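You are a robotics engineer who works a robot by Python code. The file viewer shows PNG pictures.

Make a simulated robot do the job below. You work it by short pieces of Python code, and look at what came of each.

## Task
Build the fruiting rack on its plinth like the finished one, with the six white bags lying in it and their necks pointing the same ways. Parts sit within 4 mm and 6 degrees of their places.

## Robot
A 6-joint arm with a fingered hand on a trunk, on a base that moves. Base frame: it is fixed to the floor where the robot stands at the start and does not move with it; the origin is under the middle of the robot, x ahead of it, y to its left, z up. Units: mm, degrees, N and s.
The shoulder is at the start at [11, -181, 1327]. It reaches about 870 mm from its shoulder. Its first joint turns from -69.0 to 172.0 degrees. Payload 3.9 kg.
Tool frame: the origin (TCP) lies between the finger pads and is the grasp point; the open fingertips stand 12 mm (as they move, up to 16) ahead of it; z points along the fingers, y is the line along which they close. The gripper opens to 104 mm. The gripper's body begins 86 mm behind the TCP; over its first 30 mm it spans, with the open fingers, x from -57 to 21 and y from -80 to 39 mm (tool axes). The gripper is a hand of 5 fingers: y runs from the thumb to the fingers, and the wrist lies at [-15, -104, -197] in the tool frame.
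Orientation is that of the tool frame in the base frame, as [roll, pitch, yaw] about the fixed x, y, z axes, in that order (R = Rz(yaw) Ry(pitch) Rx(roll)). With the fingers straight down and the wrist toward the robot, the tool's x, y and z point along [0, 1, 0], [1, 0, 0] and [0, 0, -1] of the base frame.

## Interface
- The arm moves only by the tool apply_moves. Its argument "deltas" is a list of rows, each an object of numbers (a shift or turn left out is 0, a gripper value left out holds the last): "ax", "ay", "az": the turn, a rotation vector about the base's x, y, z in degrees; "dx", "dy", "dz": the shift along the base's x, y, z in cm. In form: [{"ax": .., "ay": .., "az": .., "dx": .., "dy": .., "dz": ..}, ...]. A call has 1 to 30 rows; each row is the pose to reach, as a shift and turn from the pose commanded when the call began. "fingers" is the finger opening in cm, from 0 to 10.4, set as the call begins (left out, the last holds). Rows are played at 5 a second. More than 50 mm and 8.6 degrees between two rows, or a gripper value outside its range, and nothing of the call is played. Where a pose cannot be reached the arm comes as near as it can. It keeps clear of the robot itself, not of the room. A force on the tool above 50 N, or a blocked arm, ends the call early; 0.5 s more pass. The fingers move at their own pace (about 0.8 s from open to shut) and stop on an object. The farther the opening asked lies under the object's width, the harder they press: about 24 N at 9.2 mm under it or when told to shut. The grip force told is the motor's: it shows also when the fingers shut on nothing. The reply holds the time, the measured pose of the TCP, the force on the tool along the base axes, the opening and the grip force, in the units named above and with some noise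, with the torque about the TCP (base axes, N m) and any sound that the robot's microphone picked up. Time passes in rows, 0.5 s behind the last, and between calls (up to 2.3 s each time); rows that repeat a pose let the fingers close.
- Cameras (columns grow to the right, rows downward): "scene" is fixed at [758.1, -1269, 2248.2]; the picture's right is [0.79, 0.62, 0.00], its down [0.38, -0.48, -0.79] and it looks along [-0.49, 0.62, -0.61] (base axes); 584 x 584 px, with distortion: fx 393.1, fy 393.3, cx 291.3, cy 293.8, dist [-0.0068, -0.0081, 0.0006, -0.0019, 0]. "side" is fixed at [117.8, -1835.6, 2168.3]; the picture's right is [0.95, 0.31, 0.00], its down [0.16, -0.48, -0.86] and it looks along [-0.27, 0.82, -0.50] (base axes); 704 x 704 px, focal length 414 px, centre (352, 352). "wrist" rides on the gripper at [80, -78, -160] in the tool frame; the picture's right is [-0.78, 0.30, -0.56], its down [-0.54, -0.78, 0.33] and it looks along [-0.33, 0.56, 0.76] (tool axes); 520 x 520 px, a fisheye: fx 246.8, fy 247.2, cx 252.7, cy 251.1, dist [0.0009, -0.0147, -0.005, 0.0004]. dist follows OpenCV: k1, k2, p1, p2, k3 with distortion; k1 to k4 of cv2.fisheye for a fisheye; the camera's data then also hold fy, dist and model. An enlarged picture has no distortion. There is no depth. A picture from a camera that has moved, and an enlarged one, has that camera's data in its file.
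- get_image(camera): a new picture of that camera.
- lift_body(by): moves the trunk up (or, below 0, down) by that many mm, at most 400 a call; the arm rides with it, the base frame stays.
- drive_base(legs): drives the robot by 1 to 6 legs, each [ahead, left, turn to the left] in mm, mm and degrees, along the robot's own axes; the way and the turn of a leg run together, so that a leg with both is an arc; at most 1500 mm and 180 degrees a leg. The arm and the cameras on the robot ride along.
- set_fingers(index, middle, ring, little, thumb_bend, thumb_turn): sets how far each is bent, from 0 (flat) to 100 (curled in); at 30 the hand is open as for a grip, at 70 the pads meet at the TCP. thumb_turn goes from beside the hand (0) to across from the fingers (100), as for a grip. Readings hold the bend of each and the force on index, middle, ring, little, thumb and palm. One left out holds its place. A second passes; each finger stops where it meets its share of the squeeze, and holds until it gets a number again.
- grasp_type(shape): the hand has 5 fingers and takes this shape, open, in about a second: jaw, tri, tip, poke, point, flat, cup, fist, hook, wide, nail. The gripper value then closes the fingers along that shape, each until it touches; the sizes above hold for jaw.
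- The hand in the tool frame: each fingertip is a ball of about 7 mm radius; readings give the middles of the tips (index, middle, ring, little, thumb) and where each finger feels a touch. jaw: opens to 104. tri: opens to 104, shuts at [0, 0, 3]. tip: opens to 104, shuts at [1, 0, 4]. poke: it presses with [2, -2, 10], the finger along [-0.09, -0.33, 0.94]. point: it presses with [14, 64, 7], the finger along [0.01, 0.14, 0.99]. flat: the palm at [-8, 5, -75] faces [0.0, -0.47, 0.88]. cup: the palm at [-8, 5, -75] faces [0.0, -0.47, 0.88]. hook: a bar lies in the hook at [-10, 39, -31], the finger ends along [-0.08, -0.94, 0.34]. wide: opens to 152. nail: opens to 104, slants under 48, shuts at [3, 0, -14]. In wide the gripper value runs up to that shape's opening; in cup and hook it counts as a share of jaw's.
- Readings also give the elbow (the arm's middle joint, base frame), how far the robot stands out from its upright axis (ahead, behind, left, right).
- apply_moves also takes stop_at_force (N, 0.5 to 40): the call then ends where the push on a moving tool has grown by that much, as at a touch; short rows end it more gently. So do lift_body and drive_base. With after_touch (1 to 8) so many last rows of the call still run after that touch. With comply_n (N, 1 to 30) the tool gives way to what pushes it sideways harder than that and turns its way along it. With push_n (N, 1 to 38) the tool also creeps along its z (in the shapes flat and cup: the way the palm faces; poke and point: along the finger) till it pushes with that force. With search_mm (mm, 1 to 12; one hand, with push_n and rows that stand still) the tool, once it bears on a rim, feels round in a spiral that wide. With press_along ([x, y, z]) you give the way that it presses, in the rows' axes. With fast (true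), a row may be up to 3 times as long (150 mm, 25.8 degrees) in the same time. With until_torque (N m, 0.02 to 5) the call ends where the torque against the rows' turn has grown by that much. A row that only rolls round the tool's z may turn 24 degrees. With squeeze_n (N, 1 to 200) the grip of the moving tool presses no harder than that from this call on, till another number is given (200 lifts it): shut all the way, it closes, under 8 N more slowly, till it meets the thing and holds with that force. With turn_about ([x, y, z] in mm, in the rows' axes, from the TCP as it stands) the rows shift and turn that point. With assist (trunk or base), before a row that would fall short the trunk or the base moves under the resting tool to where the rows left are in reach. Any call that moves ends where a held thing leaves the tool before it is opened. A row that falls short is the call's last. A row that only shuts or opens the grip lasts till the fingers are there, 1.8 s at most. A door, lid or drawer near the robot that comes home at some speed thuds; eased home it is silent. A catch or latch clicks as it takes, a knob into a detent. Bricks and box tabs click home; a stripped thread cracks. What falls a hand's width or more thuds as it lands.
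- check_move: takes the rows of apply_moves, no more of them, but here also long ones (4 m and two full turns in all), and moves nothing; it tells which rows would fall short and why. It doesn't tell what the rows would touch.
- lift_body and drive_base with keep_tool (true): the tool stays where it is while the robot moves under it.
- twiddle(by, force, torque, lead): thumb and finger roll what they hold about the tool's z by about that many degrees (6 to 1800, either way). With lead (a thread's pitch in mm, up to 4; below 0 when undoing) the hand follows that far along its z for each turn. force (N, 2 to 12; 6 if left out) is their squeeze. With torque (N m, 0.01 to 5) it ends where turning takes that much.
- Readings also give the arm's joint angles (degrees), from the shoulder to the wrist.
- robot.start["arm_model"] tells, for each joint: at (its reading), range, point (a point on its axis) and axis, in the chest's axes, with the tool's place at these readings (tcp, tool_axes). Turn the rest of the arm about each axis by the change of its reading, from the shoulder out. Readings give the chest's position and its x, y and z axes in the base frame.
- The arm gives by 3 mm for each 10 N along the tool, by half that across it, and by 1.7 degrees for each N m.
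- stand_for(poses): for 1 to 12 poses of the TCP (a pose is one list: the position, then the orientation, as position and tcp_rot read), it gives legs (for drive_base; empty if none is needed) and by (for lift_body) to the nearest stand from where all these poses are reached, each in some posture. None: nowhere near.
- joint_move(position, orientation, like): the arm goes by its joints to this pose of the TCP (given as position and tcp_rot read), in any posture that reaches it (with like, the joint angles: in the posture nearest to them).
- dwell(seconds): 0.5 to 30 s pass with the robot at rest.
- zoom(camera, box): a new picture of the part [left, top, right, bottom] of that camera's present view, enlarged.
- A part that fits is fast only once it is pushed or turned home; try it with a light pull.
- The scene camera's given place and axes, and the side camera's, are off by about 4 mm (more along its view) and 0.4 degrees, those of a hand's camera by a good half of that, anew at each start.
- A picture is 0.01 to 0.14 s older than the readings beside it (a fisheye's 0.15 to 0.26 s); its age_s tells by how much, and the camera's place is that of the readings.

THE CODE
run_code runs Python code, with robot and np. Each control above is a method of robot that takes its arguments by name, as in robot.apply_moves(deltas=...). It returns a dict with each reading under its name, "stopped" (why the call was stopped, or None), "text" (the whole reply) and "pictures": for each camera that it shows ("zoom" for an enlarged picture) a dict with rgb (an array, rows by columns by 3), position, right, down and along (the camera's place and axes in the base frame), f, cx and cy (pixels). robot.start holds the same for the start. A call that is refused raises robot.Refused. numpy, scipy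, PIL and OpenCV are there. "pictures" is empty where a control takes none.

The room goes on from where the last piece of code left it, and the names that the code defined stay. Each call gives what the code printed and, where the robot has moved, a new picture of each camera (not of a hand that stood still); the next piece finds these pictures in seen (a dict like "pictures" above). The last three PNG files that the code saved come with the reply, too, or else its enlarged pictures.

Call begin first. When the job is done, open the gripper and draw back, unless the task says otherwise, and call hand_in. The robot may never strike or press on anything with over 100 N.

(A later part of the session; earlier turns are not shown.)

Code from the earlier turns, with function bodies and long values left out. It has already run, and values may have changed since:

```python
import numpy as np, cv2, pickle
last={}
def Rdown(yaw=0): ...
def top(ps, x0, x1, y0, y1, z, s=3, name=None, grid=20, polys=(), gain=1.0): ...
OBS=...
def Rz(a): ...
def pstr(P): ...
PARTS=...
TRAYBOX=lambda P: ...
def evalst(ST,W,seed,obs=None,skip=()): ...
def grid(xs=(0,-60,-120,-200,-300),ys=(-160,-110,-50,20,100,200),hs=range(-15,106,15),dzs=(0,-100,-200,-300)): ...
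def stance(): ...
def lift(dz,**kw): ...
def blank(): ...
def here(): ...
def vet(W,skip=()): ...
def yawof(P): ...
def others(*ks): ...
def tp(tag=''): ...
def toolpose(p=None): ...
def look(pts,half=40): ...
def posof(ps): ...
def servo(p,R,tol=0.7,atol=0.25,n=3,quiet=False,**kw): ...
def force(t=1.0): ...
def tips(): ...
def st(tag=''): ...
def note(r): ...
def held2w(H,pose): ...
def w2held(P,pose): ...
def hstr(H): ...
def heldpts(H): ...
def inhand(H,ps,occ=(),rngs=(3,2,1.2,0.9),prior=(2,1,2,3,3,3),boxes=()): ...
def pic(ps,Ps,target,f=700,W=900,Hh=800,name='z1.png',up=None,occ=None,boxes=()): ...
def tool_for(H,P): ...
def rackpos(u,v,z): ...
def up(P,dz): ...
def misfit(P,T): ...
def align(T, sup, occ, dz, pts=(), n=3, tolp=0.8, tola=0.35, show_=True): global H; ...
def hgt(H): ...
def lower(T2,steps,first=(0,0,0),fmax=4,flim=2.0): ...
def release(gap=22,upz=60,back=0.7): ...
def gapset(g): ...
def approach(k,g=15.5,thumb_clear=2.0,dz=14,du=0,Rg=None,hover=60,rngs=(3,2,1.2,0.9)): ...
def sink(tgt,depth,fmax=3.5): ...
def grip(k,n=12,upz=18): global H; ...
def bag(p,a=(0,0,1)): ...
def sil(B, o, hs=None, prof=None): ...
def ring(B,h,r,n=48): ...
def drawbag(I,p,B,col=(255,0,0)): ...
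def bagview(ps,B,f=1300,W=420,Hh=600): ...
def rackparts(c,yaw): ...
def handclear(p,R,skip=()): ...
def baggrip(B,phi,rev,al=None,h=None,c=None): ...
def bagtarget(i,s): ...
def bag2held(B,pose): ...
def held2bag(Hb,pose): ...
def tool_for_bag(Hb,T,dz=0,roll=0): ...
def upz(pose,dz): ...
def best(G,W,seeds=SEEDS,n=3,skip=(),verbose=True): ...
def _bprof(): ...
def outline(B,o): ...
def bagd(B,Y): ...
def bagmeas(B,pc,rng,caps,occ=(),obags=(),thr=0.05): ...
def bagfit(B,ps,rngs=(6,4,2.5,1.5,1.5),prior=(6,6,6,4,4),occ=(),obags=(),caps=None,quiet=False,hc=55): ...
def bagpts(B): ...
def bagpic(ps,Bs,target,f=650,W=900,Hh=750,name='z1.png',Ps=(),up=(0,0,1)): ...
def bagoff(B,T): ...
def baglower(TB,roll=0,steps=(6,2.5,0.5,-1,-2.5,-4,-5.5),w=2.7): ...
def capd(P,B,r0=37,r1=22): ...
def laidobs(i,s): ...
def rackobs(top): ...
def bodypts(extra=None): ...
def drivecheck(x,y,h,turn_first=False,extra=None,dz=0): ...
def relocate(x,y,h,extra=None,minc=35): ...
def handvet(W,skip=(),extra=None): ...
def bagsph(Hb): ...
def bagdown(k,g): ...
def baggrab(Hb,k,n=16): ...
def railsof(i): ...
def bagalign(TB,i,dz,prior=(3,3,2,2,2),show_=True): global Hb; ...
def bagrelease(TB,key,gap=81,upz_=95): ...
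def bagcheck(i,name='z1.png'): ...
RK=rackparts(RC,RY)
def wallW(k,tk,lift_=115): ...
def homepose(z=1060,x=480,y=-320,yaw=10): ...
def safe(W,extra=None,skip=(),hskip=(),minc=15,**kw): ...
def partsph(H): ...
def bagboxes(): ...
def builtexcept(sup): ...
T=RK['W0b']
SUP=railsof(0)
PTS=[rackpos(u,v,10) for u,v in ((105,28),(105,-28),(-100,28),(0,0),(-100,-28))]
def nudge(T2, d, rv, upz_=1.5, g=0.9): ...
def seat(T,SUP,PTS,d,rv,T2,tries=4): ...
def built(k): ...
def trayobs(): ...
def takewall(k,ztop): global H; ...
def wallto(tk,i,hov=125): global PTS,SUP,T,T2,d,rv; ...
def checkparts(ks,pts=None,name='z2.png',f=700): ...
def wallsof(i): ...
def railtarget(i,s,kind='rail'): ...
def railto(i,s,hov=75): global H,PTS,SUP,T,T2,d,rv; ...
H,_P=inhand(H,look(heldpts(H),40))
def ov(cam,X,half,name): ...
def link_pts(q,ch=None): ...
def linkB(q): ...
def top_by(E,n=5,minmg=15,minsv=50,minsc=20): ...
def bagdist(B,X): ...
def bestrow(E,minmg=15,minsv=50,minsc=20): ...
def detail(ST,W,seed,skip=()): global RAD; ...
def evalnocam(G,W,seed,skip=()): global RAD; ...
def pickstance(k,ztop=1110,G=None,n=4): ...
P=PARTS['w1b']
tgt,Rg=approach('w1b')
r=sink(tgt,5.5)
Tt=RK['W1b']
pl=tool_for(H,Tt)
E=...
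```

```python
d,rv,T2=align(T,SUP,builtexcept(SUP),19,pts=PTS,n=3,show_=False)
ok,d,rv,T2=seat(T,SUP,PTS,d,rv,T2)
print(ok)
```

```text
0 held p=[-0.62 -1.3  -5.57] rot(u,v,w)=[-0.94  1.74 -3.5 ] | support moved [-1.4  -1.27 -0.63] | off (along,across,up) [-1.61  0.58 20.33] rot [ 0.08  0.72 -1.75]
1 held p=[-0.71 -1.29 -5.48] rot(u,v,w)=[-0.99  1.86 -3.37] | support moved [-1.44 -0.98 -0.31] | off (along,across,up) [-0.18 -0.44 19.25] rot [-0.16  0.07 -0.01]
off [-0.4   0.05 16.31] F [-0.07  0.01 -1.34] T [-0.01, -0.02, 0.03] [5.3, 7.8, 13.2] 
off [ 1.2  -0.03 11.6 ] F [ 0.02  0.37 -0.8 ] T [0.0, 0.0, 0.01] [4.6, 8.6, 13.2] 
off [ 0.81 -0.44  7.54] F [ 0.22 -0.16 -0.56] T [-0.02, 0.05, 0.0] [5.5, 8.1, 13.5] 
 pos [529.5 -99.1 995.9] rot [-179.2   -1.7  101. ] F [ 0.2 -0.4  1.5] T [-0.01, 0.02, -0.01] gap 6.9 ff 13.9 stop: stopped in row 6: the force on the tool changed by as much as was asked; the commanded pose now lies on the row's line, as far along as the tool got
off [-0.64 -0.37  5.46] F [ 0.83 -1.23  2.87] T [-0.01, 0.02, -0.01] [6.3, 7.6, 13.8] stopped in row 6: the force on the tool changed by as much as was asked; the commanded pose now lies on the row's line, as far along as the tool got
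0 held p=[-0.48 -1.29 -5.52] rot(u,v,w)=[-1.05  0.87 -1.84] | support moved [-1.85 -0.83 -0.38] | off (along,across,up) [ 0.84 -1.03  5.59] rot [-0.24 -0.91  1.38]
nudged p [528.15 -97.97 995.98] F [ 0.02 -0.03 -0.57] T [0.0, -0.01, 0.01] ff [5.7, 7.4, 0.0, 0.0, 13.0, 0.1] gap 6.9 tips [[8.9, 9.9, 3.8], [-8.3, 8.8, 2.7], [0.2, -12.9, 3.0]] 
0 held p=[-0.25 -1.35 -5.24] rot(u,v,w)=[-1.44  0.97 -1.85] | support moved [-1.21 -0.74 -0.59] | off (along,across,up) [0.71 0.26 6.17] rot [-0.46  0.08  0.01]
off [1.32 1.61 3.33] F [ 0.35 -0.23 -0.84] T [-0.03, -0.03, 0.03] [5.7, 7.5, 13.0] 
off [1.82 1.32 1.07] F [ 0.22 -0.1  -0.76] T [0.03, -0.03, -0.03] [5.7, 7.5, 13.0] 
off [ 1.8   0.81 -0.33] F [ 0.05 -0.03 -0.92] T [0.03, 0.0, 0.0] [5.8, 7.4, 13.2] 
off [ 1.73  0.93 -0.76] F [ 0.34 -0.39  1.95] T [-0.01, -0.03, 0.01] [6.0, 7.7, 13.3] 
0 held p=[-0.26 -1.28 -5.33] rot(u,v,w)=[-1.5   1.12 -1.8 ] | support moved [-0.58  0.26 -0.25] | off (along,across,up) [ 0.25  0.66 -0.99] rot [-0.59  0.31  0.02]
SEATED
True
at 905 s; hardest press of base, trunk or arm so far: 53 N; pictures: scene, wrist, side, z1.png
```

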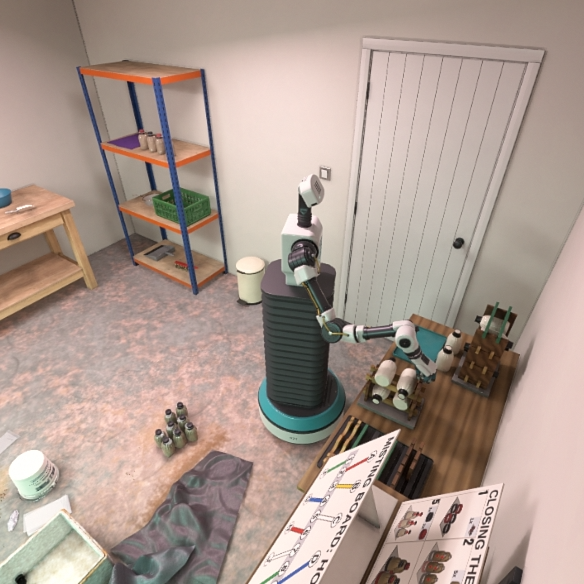

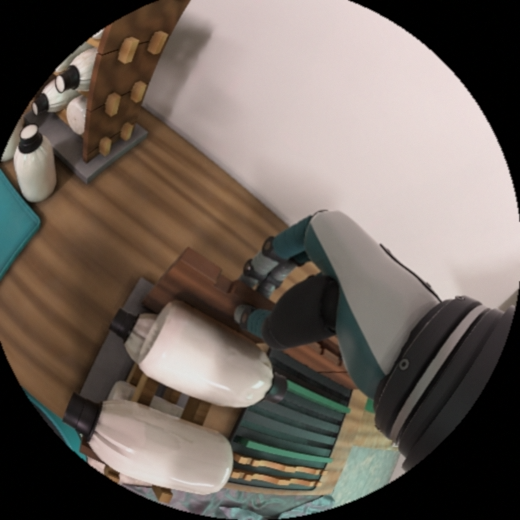

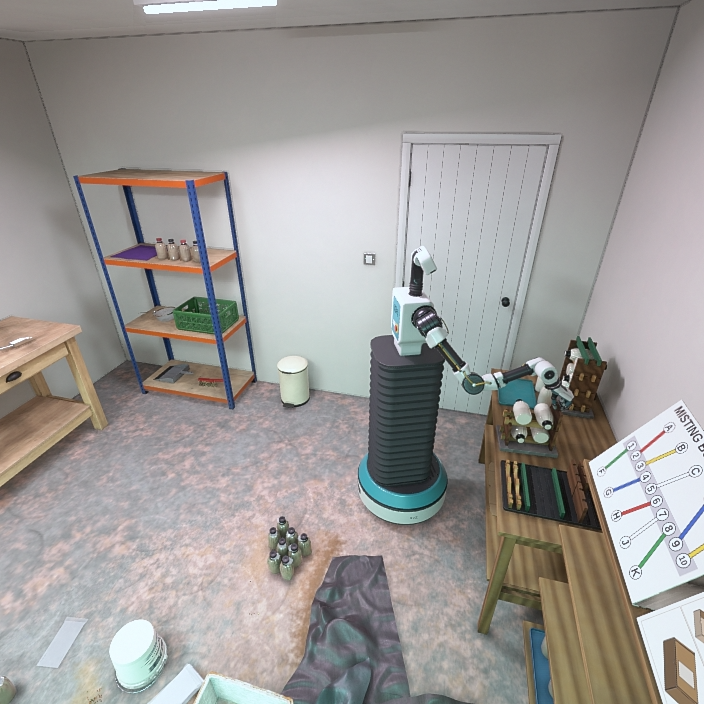

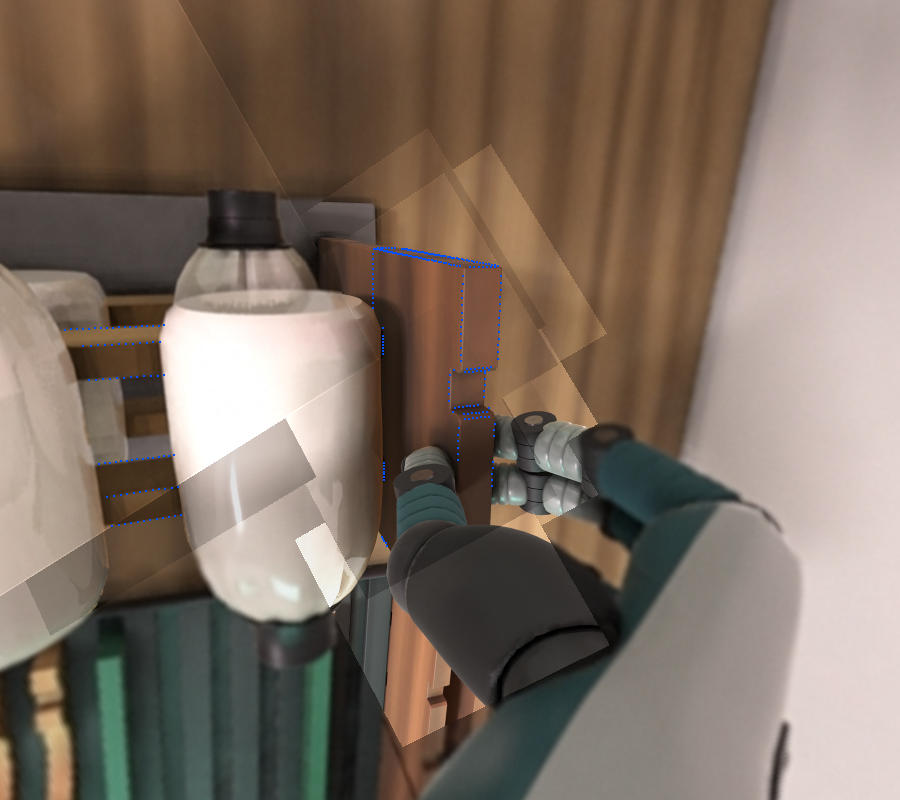

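```python
release(22,90); built('W1b')
Qs=checkparts(['W1b','R1a','R1b'])
pickstance('w1a',1130)
```

```text
open p [527.93 -98.11 989.24] F [ 0.05 -0.14  0.28] T [0.04, -0.03, 0.03] ff [0.0, 0.0, 0.0, 0.0, 0.1, 0.1] gap 21.7 tips [[9.7, 18.0, 3.8], [-9.2, 17.6, 4.5], [-0.3, -18.5, 2.6]] 
W1b off [0.62 1.32 0.08] [ 0.02 -0.16  0.47]
R1a off [1.33 0.33 0.17] [0.88 0.51 0.43]
R1b off [0.82 0.37 1.12] [0.26 0.3  0.31]
   [-20.  20.  20.   0.] mg 33 cl 73 sv 58 self 123 [ 20.  38.  61.  36. -49.  -1.]
   [-60. -40.  25.   0.] mg 30 cl 73 sv 65 self 119 [ 23.  36.  57.  30. -49.   4.]
   [  5. -40.  20.   0.] mg 28 cl 73 sv 57 self 103 [ 12.  33.  75.  27. -53.  10.]
   [-20.  20.  15.   0.] mg 26 cl 73 sv 71 self 107 [ 28.  31.  55.  32. -50.  -8.]
at 911 s; hardest press of base, trunk or arm so far: 53 N; pictures: scene, wrist, side, z2.png
```

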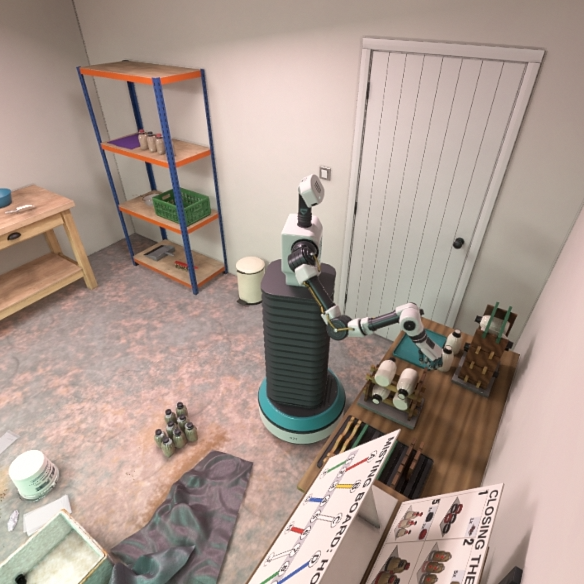

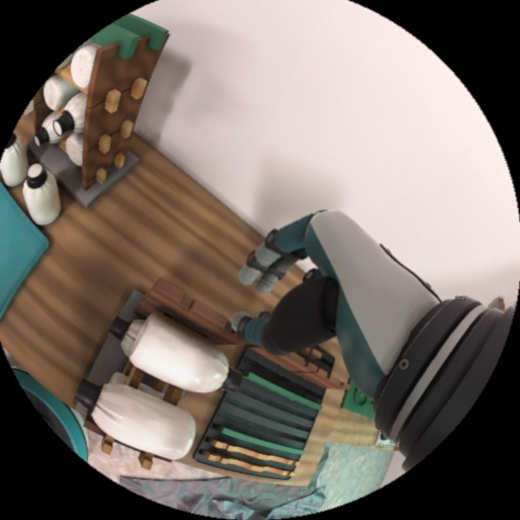

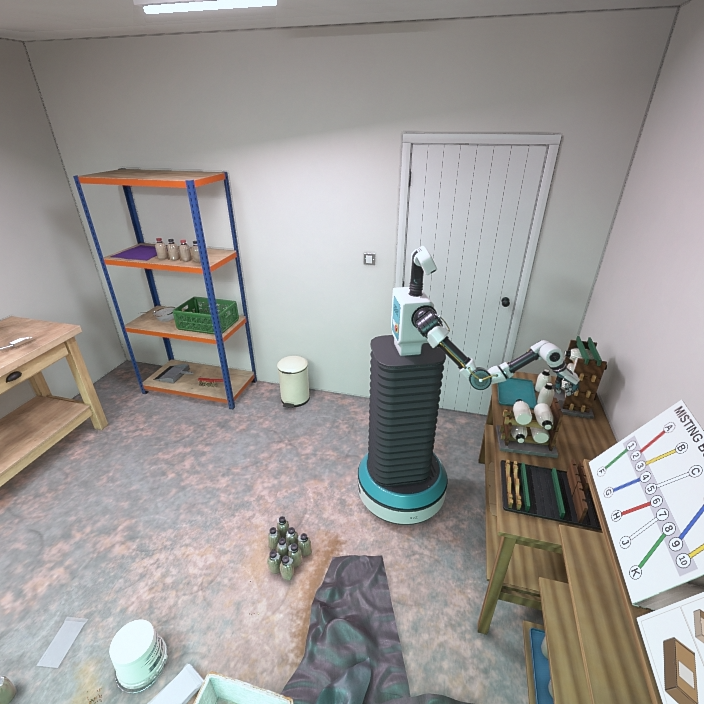

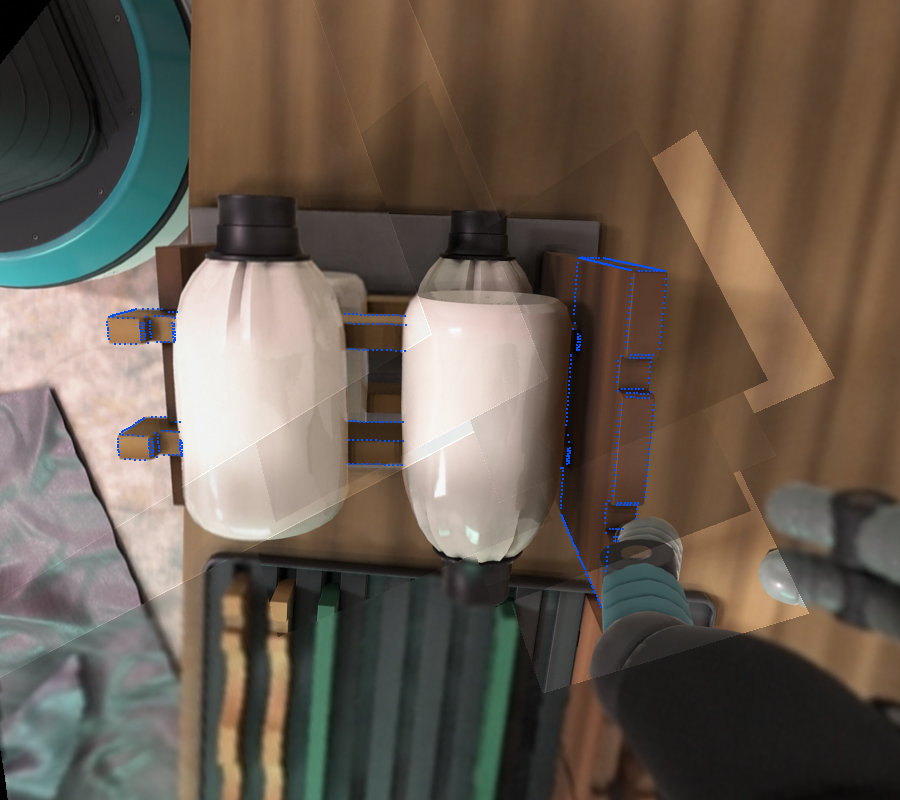

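```python
_=safe([(np.array([530,-150,1125.]),Rdown(12))])
relocate(-50,-50,23); print(stance())
P=PARTS['w1a']
_=safe([(np.r_[P['p'][:2],1110],Rdown(3.5)),(P['p']+[0,0,90],Rdown(3.5))])
W=[(P['p']+[0,0,-6],Rdown(3.5))]
_=vet(W,skip=('tw_w1a',)); print(detail(stance(),[here()]+W,last['joint angles'],skip=('tw_w1a',)))
tgt,Rg=approach('w1a')
print(tgt)
```

```text
st [-190.   58.   27.   -9.] score 1.65 mg 25 cl 165 sv 83 self 130 [ 39.  33.  83.  23. -88.  12.] [ 41.  42.  85.  33. -90.   9.]
every row is in reach
hand clearance (73, 'W1b', 10, [530.0, -98.0, 1078.0])
 pos [ 528.6 -152.  1123.4] rot [179.7  -0.1 102. ] F [-0.5 -0.2 -0.5] T [0.04, 0.03, 0.02] gap 21.7 ff 0.0 stop: None
drive clearance (117, 'W1b') True tool ends at [ 651.63 -311.03 1123.4 ]
drive [-49.1, -53.8, 22.9] pos [ 652.3 -310.1 1125.3] rot [179.8  -0.1  97.7] F [ 0.4 -0.2 -0.3] T [-0.01, -0.01, -0.04] gap 21.7 ff 0.1 stop: None
[-49.1 -53.8  22.9  -7.9]
st [-49. -54.  23.  -8.] score 1.51 mg 25 cl 121 sv 76 self 131 [ 40.  42.  86.  33. -90.  10.] [ 22.  40.  78.  30. -66.  12.]
every row is in reach
hand clearance (79, 'tw_w0a', 0, [640.0, -339.0, 946.0])
 pos [ 640.4 -335.1  947.4] rot [-180.     0.1   93.7] F [-0.1 -0.5 -1.6] T [0.0, 0.01, 0.01] gap 21.7 ff 0.1 stop: None
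st [-49. -54.  23.  -8.] score 1.69 mg 49 cl 73 sv 84 self 106 [ 22.  39.  78.  29. -66.  12.] [ 23.  33.  62.  27. -52.   6.]
every row is in reach
[('upper', 181, 'laid1-1'), ('elbow', 150, 'laid1-1'), ('f0', 131, 'laid1-1'), ('f1', 110, 'laid1+1'), ('f2', 91, 'laid1+1'), ('br', 78, 'laid1+1'), ('wr', 102, 'tw_w0a'), ('cam', 73, 'W1b')]
 pos [ 640.3 -339.1  880.2] rot [-179.9   -0.2   93.2] F [-0.2 -0.1  0.3] T [-0.01, 0.0, 0.0] gap 21.7 ff 0.0 stop: None
real gap 16.6 [[7.9, 15.1, 3.8], [-9.2, 14.6, 4.6], [-0.1, -16.0, 3.4]]
fit n 99 inl 0.94 med 0.06 x [ 0.25 -0.02 -0.47 -0.01  0.02 -0.05] sd [0.12 0.2  0.47 0.22 0.13 0.15] 
    wall p=[ 640.27 -338.54  855.35] yaw 93.43 pitch 0.13 roll -0.43
servo 3 at [ 641.01 -338.11  870.08] err [ 0.26 -0.37 -0.73] [-0.1   0.47  0.29] F [0.0, 0.6, -0.5]
[ 641.27 -338.48  855.35]
at 924 s; hardest press of base, trunk or arm so far: 53 N; pictures: scene, wrist, side, z1.png
```

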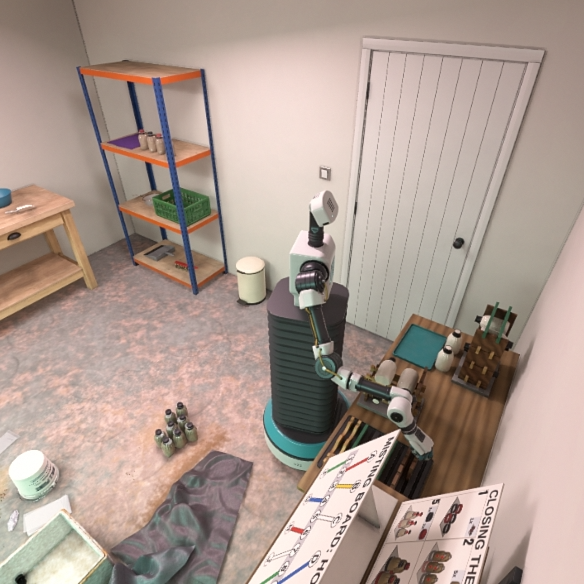

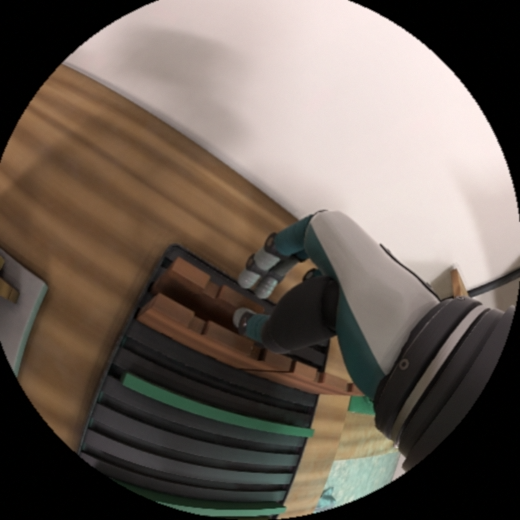

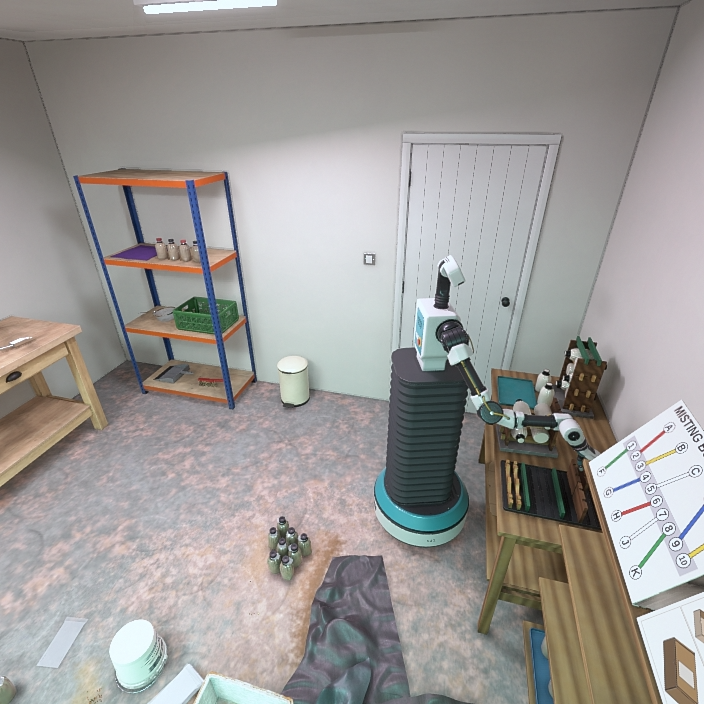

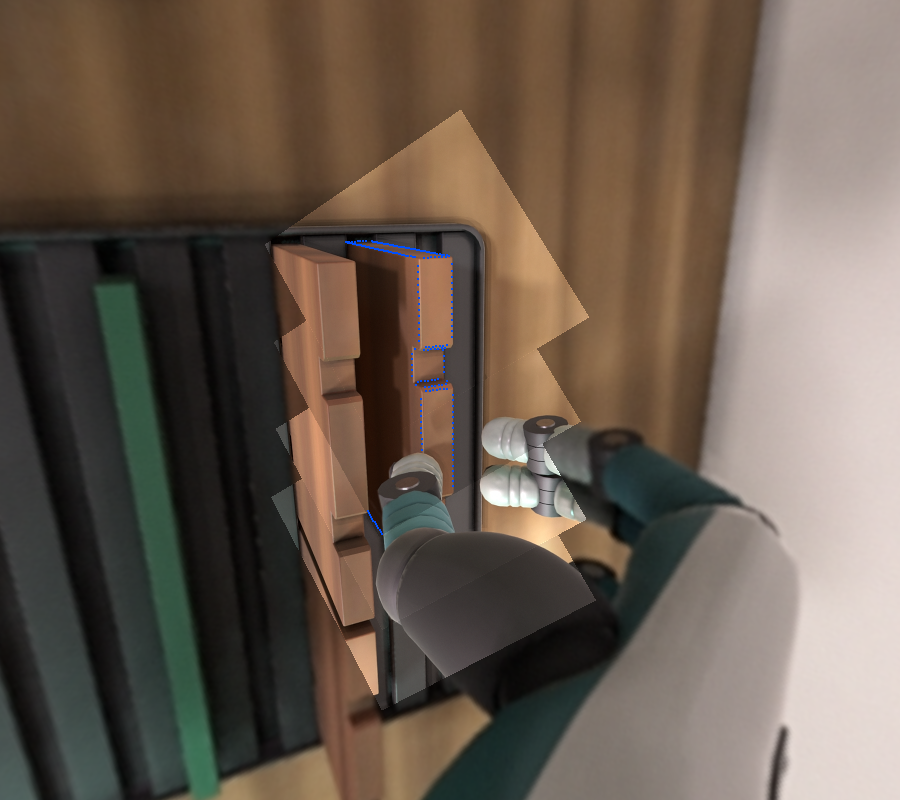

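```python
assert sink(tgt,5.5)
takewall('w1a',1135)
Tt=RK['W1a']; pl=tool_for(H,Tt); print(pl[0],pl[1].as_euler('xyz',degrees=True))
E=evalst(grid(xs=(-240,-320,-400),ys=(-20,40,110,180,250),hs=range(0,46,5),dzs=(0,)),[upz(pl,145),pl],last['joint angles']); top_by(E,6,minmg=18,minsv=55,minsc=35)
```

```text
sink [-0.13 -0.48  4.82] F [-0.05 -0.05 -0.01] [0.0, 0.1, 0.0, 0.1, 0.1, 0.0] 
sink [-0.48 -0.17 -1.08] F [-0.09  0.18 -0.06] [0.1, 0.0, 0.0, 0.1, 0.0, 0.1] 
sink [ 0.65  0.49 -4.62] F [0.08 0.03 0.12] [0.0, 0.0, 0.1, 0.0, 0.2, 0.0] 
shut p [ 641.82 -338.15  850.48] F [ 0.14 -0.07 -0.07] T [0.0, -0.01, 0.0] ff [7.4, 6.3, 0.0, 0.0, 13.6, 0.0] gap 7.3 tips [[8.0, 10.1, 3.5], [-9.2, 9.3, 4.1], [-0.3, -11.1, 3.3]] 
touch ['touch: [[8.7, 5.8, 4.9], [-8.9, 5.9, 4.3], -, -, [-0.5, -6.3, 2.6]]']
 p [ 640.97 -338.35  853.99] F [ 0.21 -0.03 -0.82] T [0.01, -0.06, -0.01] ff [7.3, 6.3, 0.0, 0.0, 13.4, 0.0] gap 7.3 tips [[8.0, 10.1, 3.5], [-9.2, 9.3, 4.1], [-0.3, -11.1, 3.3]] 
 p [ 642.71 -337.66  868.51] F [-0.52  0.18 -0.8 ] T [-0.04, 0.01, 0.01] ff [7.3, 6.3, 0.0, 0.0, 13.4, 0.0] gap 7.3 tips [[8.0, 10.1, 3.5], [-9.5, 11.0, 3.9], [-0.3, -11.1, 3.3]] 
 p [ 640.15 -338.3  1133.52] F [-0.11 -0.06 -0.68] T [0.0, 0.01, -0.01] ff [7.0, 6.5, 0.0, 0.0, 13.4, 0.0] gap 7.0 tips [[8.0, 10.1, 3.5], [-7.9, 9.8, 4.2], [-0.3, -11.1, 3.3]] 
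fit n 243 inl 0.95 med 0.07 x [ 0.38 -0.41 -0.11  1.89  0.17 -0.24] sd [0.09 0.2  0.36 0.1  0.08 0.08] 
    wall p=[ 640.76 -338.32 1137.92] yaw 93.17 pitch 0.32 roll 1.43
    held p=[-0.06  0.61 -4.52] rot(u,v,w)=[1.83 0.32 0.  ]
[ 330.62 -125.22  991.16] [178.17  -0.32  97.67]
   [-320.  250.   15.    0.] mg 30 cl 157 sv 72 self 143 [ 24.  44.  79.  43. -67.  -0.]
   [-320.  180.   20.    0.] mg 31 cl 157 sv 60 self 144 [ 15.  47.  91.  39. -67.  14.]
   [-400.  110.   10.    0.] mg 31 cl 157 sv 79 self 106 [ 50.  14.  53.  14. -65.  -6.]
   [-400.  110.    5.    0.] mg 31 cl 157 sv 63 self 112 [ 56.   8.  44.  11. -62.  -9.]
   [-400.  180.   15.    0.] mg 31 cl 157 sv 73 self 128 [ 46.  28.  56.  26. -65.  -9.]
   [-400.  180.   20.    0.] mg 30 cl 157 sv 79 self 136 [ 38.  36.  63.  31. -66.  -4.]
at 942 s; hardest press of base, trunk or arm so far: 53 N; pictures: scene, wrist, side, z2.png
```

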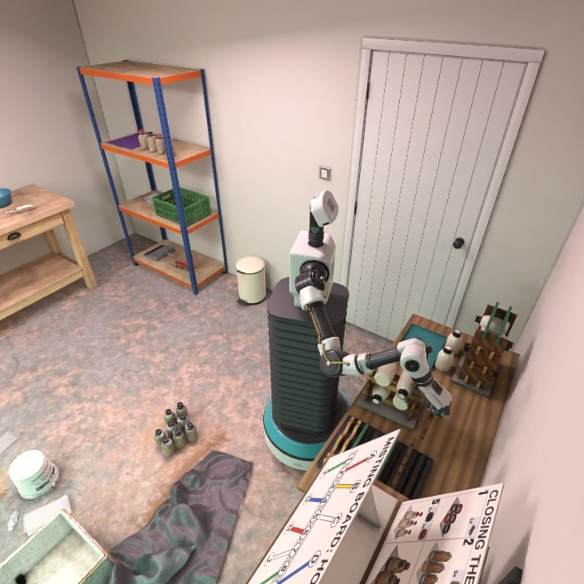

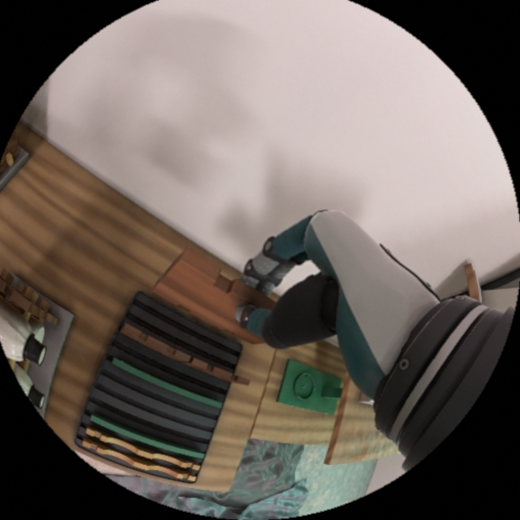

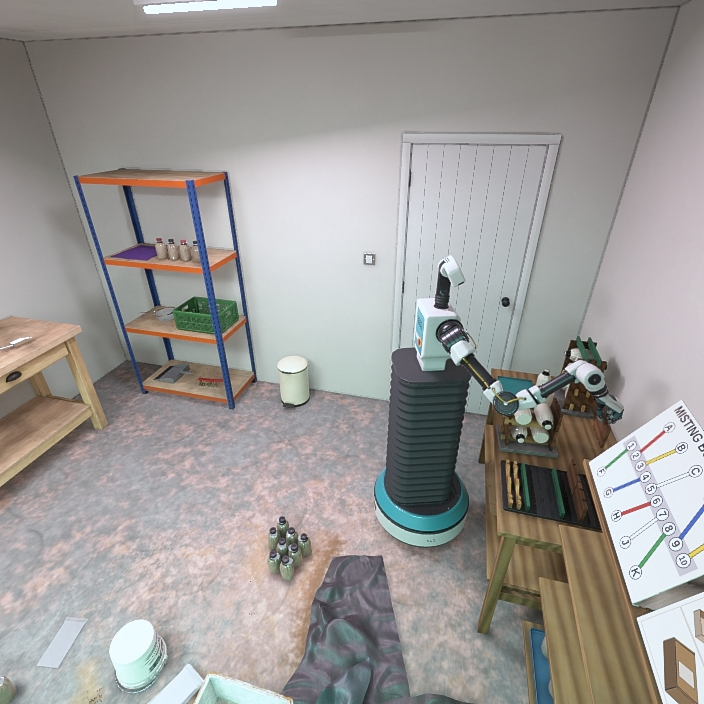

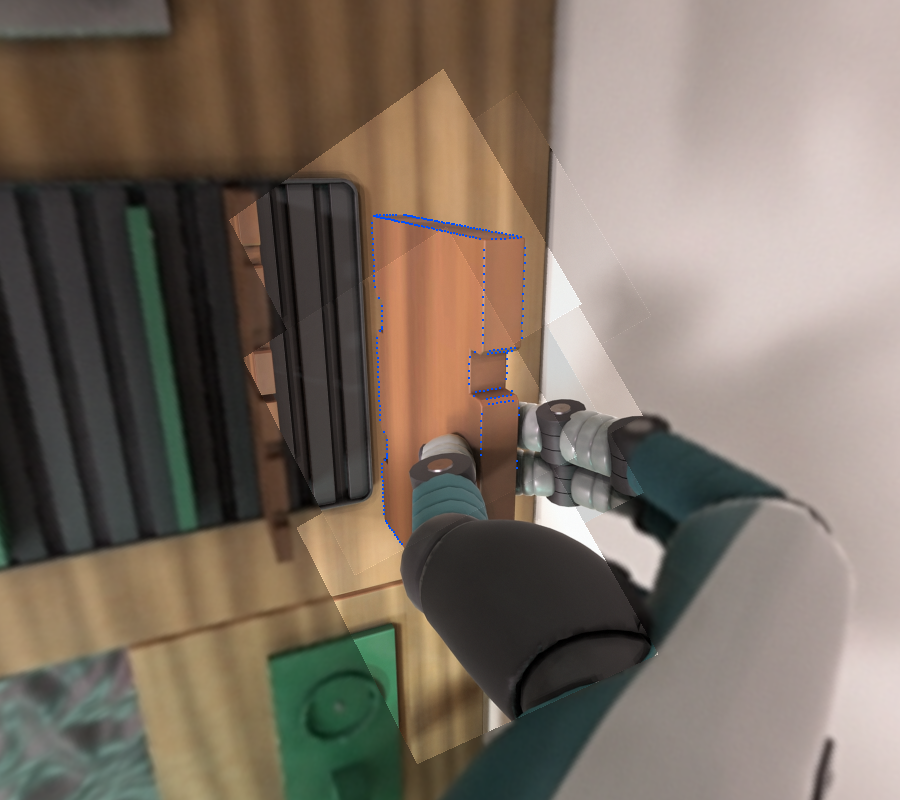

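```python
relocate(-365,150,18,extra=partsph(H)); print(stance())
wallto('W1a',1)
```

```text
drive clearance (68, 'laid1-1') True tool ends at [ 296.84 -192.79 1133.3 ]
drive [-360.2, 156.8, 17.4] pos [ 299.8 -192.9 1132.4] rot [179.6   0.   88. ] F [ 0.3  0.4 -1.1] T [0.0, 0.0, 0.0] gap 7.7 ff 14.0 stop: None
[-360.2  156.8   17.4   -7.7]
st [-360.  157.   17.   -8.] score 1.48 mg 25 cl 269 sv 74 self 143 [ 37.  47.  89.  36. -90.  15.] [ 42.  36.  84.  30. -88.   4.]
every row is in reach
hand clearance (60, 'laid1-1', 'held', [331.0, -125.0, 1116.0])
 pos [ 331.8 -126.9 1116.2] rot [178.1  -0.4  97.8] F [-0.5 -0.4 -1.1] T [0.01, 0.02, 0.0] gap 7.7 ff 14.1 stop: None
servo 1 at [ 330.84 -125.27 1101.66] err [-0.22  0.05 -0.5 ] [-0.06  0.16  0.01] F [-0.3, 0.0, -1.8]
fit n 233 inl 0.94 med 0.04 x [-0.25  1.19  0.81 -1.    0.2  -0.85] sd [0.09 0.19 0.34 0.08 0.08 0.07] 
    wall p=[ 330.29 -125.58 1106.98] yaw 96.81 pitch 0.15 roll -1.16
    held p=[-0.31 -0.55 -5.37] rot(u,v,w)=[ 0.83  0.53 -0.84]
servo 1 at [ 330.58 -124.49 1089.3 ] err [ 1.08 -0.31  1.05] [0.13 0.01 0.29] F [0.2, 0.2, -0.6]
0 held p=[-0.47 -0.79 -5.36] rot(u,v,w)=[ 0.26  0.36 -0.1 ] | support moved [-0.66 -1.84  0.33] | off (along,across,up) [ 0.66 -3.08 36.18] rot [-0.58 -0.08  0.22]
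1 held p=[-0.47 -0.81 -5.43] rot(u,v,w)=[ 0.31  0.35 -0.03] | support moved [-1.72 -0.74  0.01] | off (along,across,up) [ 1.32  0.2  19.15] rot [ 0.19 -0.24  0.3 ]
2 held p=[-0.52 -0.72 -5.25] rot(u,v,w)=[0.3  0.31 0.04] | support moved [-0.71 -0.36 -0.44] | off (along,across,up) [-0.53 -0.13 20.27] rot [ 0.03  0.11 -0.08]
at 957 s; hardest press of base, trunk or arm so far: 53 N; pictures: scene, wrist, side, z1.png
```

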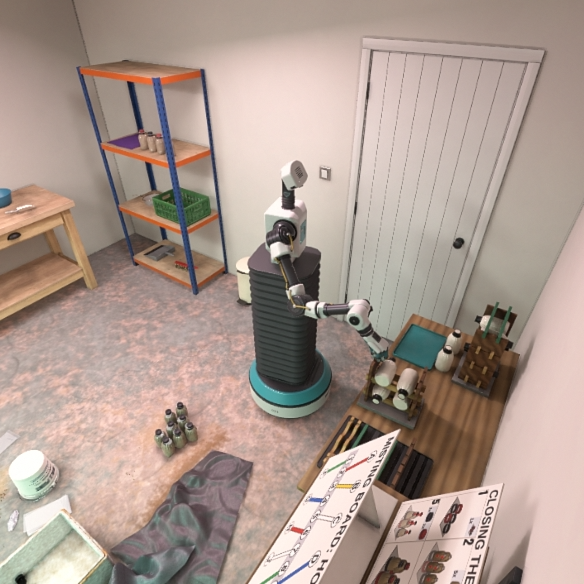

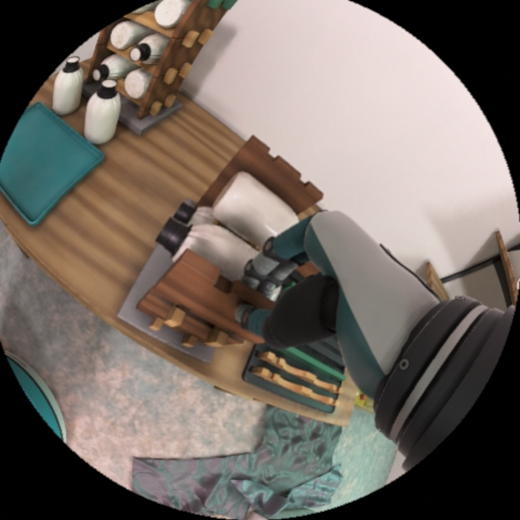

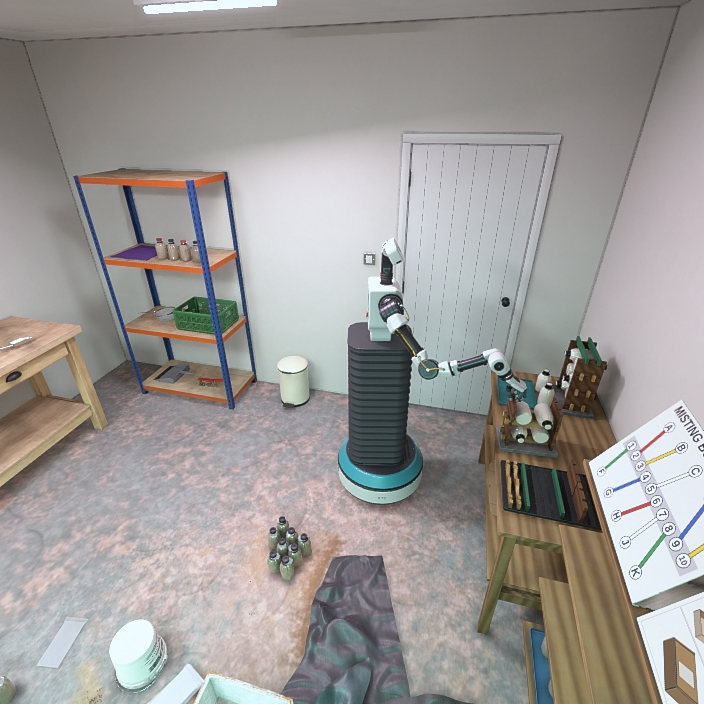

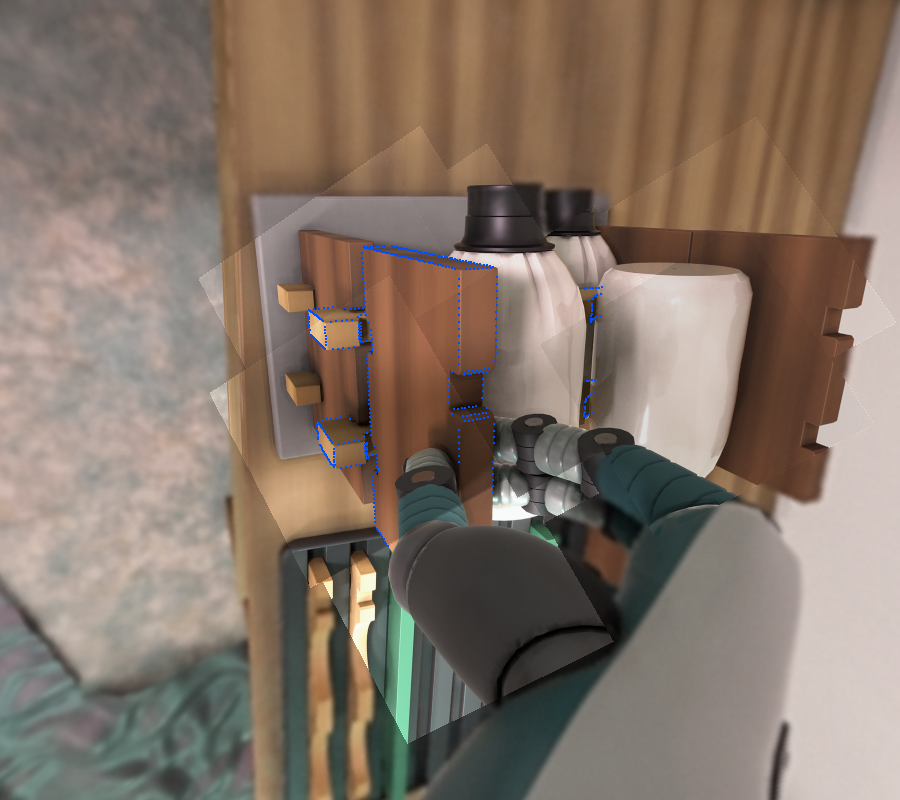

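```python
ok,d,rv,T2=seat(T,SUP,PTS,d,rv,T2)
if ok:
    release(22,90); built('W1a')
    Qs=checkparts(['W1a','W1b','R1a','R1b'])
```

```text
off [-0.04  1.26 17.52] F [ 0.02 -0.02 -0.7 ] T [0.01, 0.03, 0.0] [6.6, 5.2, 11.9] 
off [-0.37  1.12 12.43] F [ 0.05  0.02 -0.72] T [-0.01, -0.03, -0.02] [6.5, 5.9, 12.4] 
off [-0.55  1.83  8.69] F [-0.03 -0.14 -0.87] T [0.03, 0.0, 0.0] [6.5, 5.9, 12.3] 
off [-0.43  0.21  5.53] F [ 0.02  0.14 -1.11] T [0.01, 0.02, 0.0] [6.6, 5.9, 12.4] 
off [0.5  0.47 3.48] F [-0.06 -0.09 -0.85] T [0.01, -0.03, -0.03] [6.5, 5.9, 12.4] 
off [-1.42  1.28  1.23] F [ 0.37 -0.09 -0.86] T [0.0, -0.02, -0.01] [6.7, 5.8, 12.5] 
off [0.5  0.8  0.01] F [ 0.4  -0.48 -0.46] T [0.0, -0.01, -0.04] [6.6, 5.7, 12.2] 
off [ 0.56  0.5  -0.37] F [-0.12 -0.61  2.22] T [-0.02, -0.02, 0.0] [6.7, 5.6, 12.2] 
0 held p=[-0.43 -0.75 -5.51] rot(u,v,w)=[ 0.36  0.23 -0.31] | support moved [-1.29 -0.24  0.11] | off (along,across,up) [ 0.46  0.14 -0.67] rot [ 0.1   0.02 -0.42]
SEATED
open p [ 330.7  -124.91  989.2 ] F [ 0.07 -0.05  0.83] T [-0.03, 0.01, -0.04] ff [0.0, 0.0, 0.0, 0.0, 0.0, 0.0] gap 22.4 tips [[8.5, 18.1, 4.1], [-8.9, 18.7, 4.6], [0.2, -19.5, 3.0]] 
W1a off [-0.08  1.5  -0.35] [-0.07 -0.3  -0.32]
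W1b off [ 0.45  1.94 -0.51] [-0.03  0.15 -0.01]
R1a off [ 1.2  -0.1  -0.03] [ 0.86 -0.3   0.08]
R1b off [ 1.32  0.17 -0.05] [ 0.39 -0.77  0.02]
at 976 s; hardest press of base, trunk or arm so far: 53 N; pictures: scene, wrist, side, z1.png, z2.png
```

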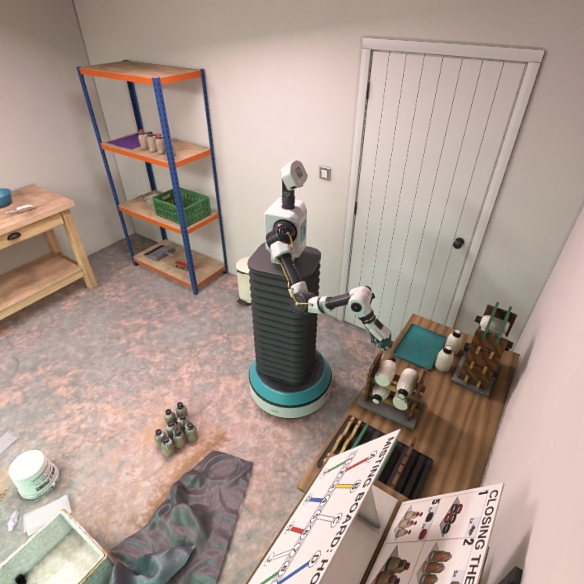

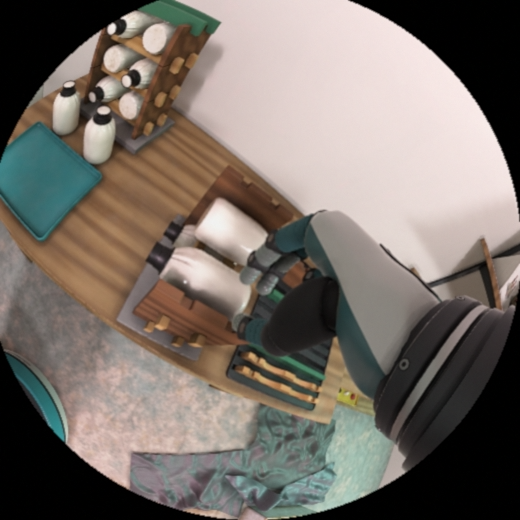

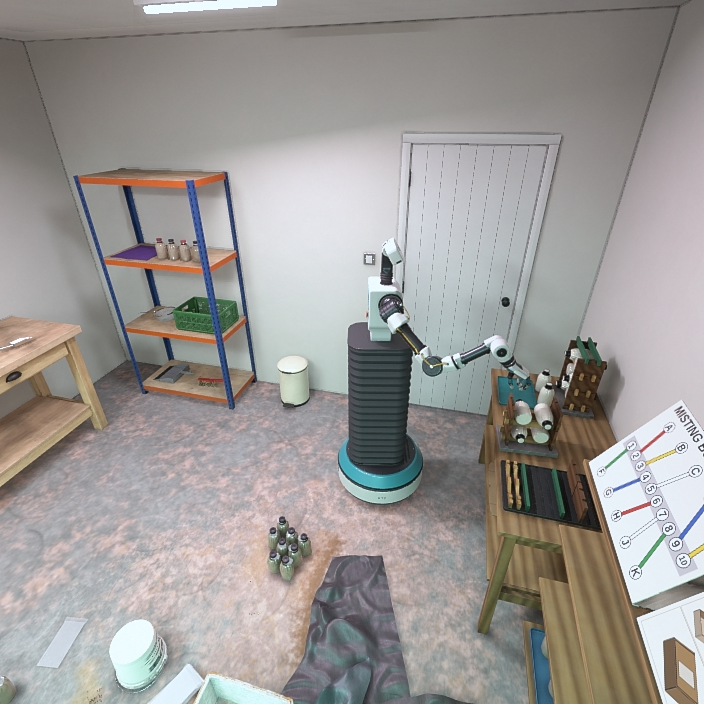

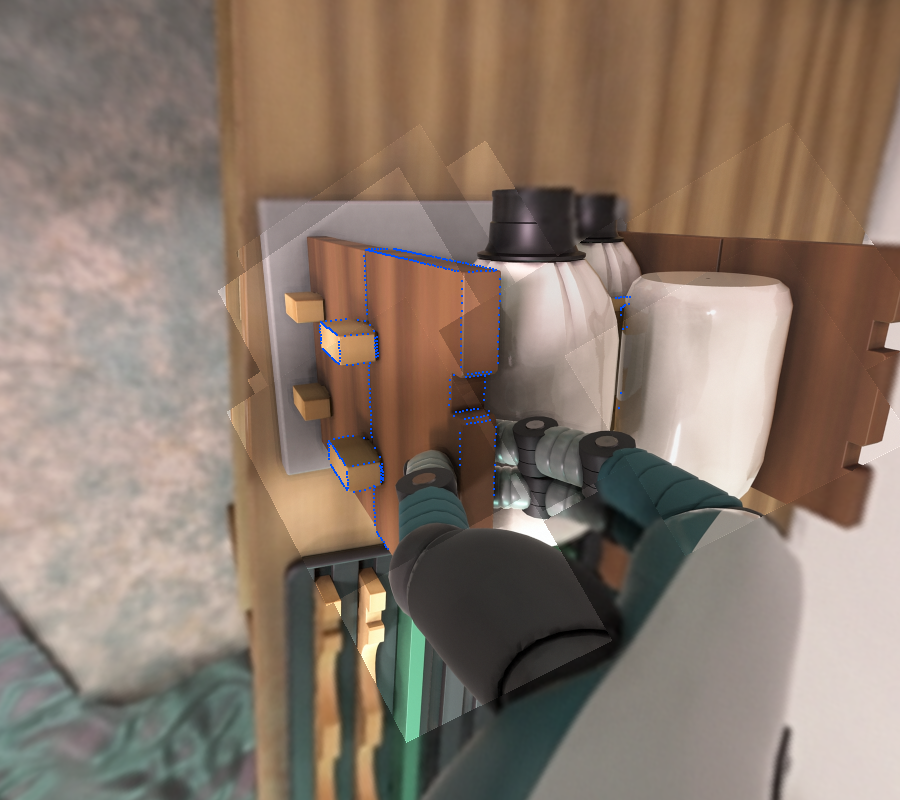

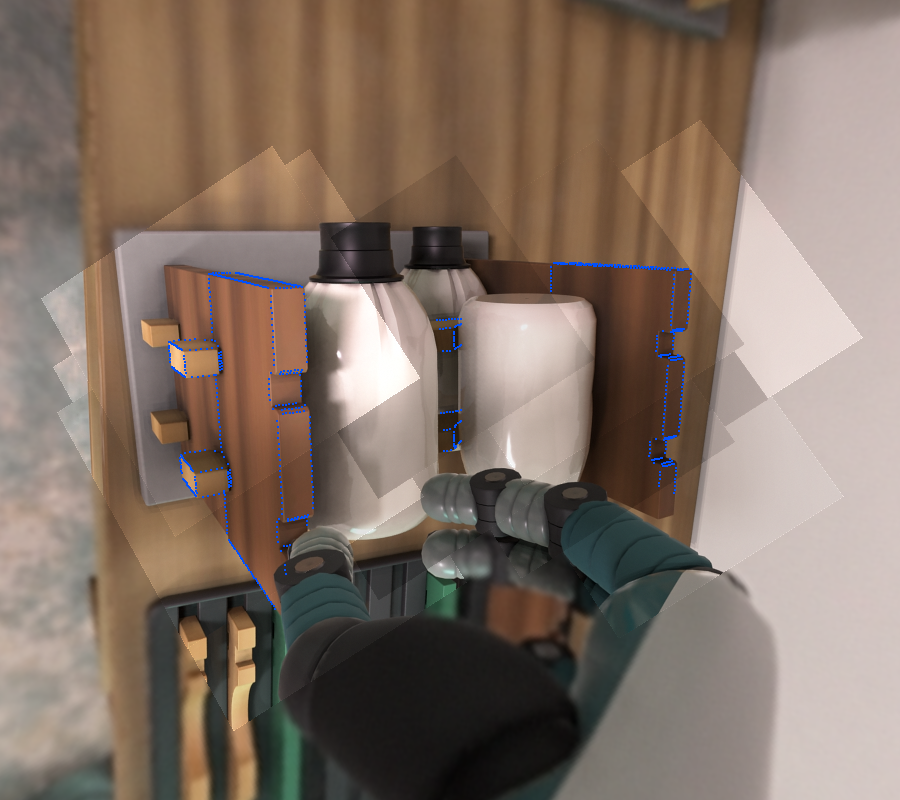

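```python
PARTS['W1a'],PARTS['W1b']=Qs[:2]
print(pstr(PARTS['g1']),PARTS['g1']['kind'],pstr(PARTS['g2']))
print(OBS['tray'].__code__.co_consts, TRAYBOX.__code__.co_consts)
R_=Rdown(3.5)
W=[]
for x in (PARTS['g1']['p'],PARTS['g1']['p']+[65,4.3,0],PARTS['r2']['p']):
    W+= [(x+[0,0,70],R_),(x+[0,0,-6],R_),(x+[0,0,70],R_)]
W+=[(np.r_[PARTS['r2']['p'][:2],1100],R_)]
G=grid(xs=(-20,-60,-120,-180,-240),ys=(-130,-90,-40,20,80),hs=range(-20,31,5),dzs=(0,-55,-100))
E=evalst(G,W,[20,25,0,90,20,-70,0],skip=('tray',)); top_by(E,8,minmg=15,minsv=55,minsc=35)
```

```text
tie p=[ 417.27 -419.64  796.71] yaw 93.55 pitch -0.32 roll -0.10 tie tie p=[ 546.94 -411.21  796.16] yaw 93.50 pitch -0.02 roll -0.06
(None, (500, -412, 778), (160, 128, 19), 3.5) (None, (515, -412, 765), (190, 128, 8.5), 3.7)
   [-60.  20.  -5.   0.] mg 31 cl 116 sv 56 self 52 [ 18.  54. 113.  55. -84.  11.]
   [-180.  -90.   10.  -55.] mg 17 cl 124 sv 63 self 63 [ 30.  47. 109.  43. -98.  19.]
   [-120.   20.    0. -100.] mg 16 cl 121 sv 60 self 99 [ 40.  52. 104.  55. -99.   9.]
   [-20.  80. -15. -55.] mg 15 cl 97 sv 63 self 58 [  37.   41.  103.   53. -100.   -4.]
at 976 s; hardest press of base, trunk or arm so far: 53 N; pictures: none, as the robot has not moved
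```

```python
_=safe([(np.array([290,-60,1110.]),Rdown(20))])
relocate(-60,15,-3); print(stance())
P=PARTS['g1']
_=safe([(P['p']+[65,0,230],Rdown(3.5)),(P['p']+[65,0,130],Rdown(3.5))])
pts_=[P['p']+[dx,dy,-25] for dx in (0,65,130) for dy in (-100,0,100)]
ps=look(pts_,45)
Rt_=Rz(3.55)
polys=[]
for j in (0,1,2,3,4):
    c=P['p']+Rt_@np.array([32.5*j,0,0])
    polys.append([ (c+Rt_@np.array([a,b,0]))[:2] for a,b in ((-6,-122.5),(6,-122.5),(6,122.5),(-6,122.5))])
top(ps,330,600,-560,-270,773.5,s=3,name='z1.png',polys=polys,gain=2.2)
```

```text
st [-360.  157.   17.   -7.] score 1.32 mg 20 cl 195 sv 96 self 128 [ 39.  35.  82.  30. -85.   4.] [ 38.  33.  96.  35. -95.   1.]
every row is in reach
hand clearance (71, 'W1a', 10, [329.0, -124.0, 1077.0])
 pos [ 291.9  -62.8 1110.5] rot [180.    0.1 110.1] F [-0.6  0.3 -0.4] T [0.03, -0.03, 0.0] gap 22.4 ff 0.0 stop: None
drive clearance (104, 'W1a') True tool ends at [ 474.56 -418.1  1110.5 ]
drive [-57.2, 17.0, -2.9] pos [ 473.8 -417.7 1112. ] rot [179.9   0.1  89.5] F [-0.6 -0.8 -0.5] T [-0.03, 0.0, 0.03] gap 22.4 ff 0.1 stop: None
[-57.2  17.   -2.9  -7.7]
st [-57.  17.  -3.  -8.] score 1.33 mg 20 cl 159 sv 94 self 88 [ 37.  34.  96.  36. -95.   2.] [ 26.  28.  80.  34. -70. -11.]
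every row is in reach
hand clearance (112, 'tw_w0b', 11, [482.0, -420.0, 927.0])
 pos [ 482.2 -418.3  929. ] rot [180.    0.3  93.8] F [-0.1 -0.2  0.4] T [0.04, 0.01, 0.01] gap 22.4 ff 0.1 stop: None
at 985 s; hardest press of base, trunk or arm so far: 53 N; pictures: scene, wrist, side, z1.png
```

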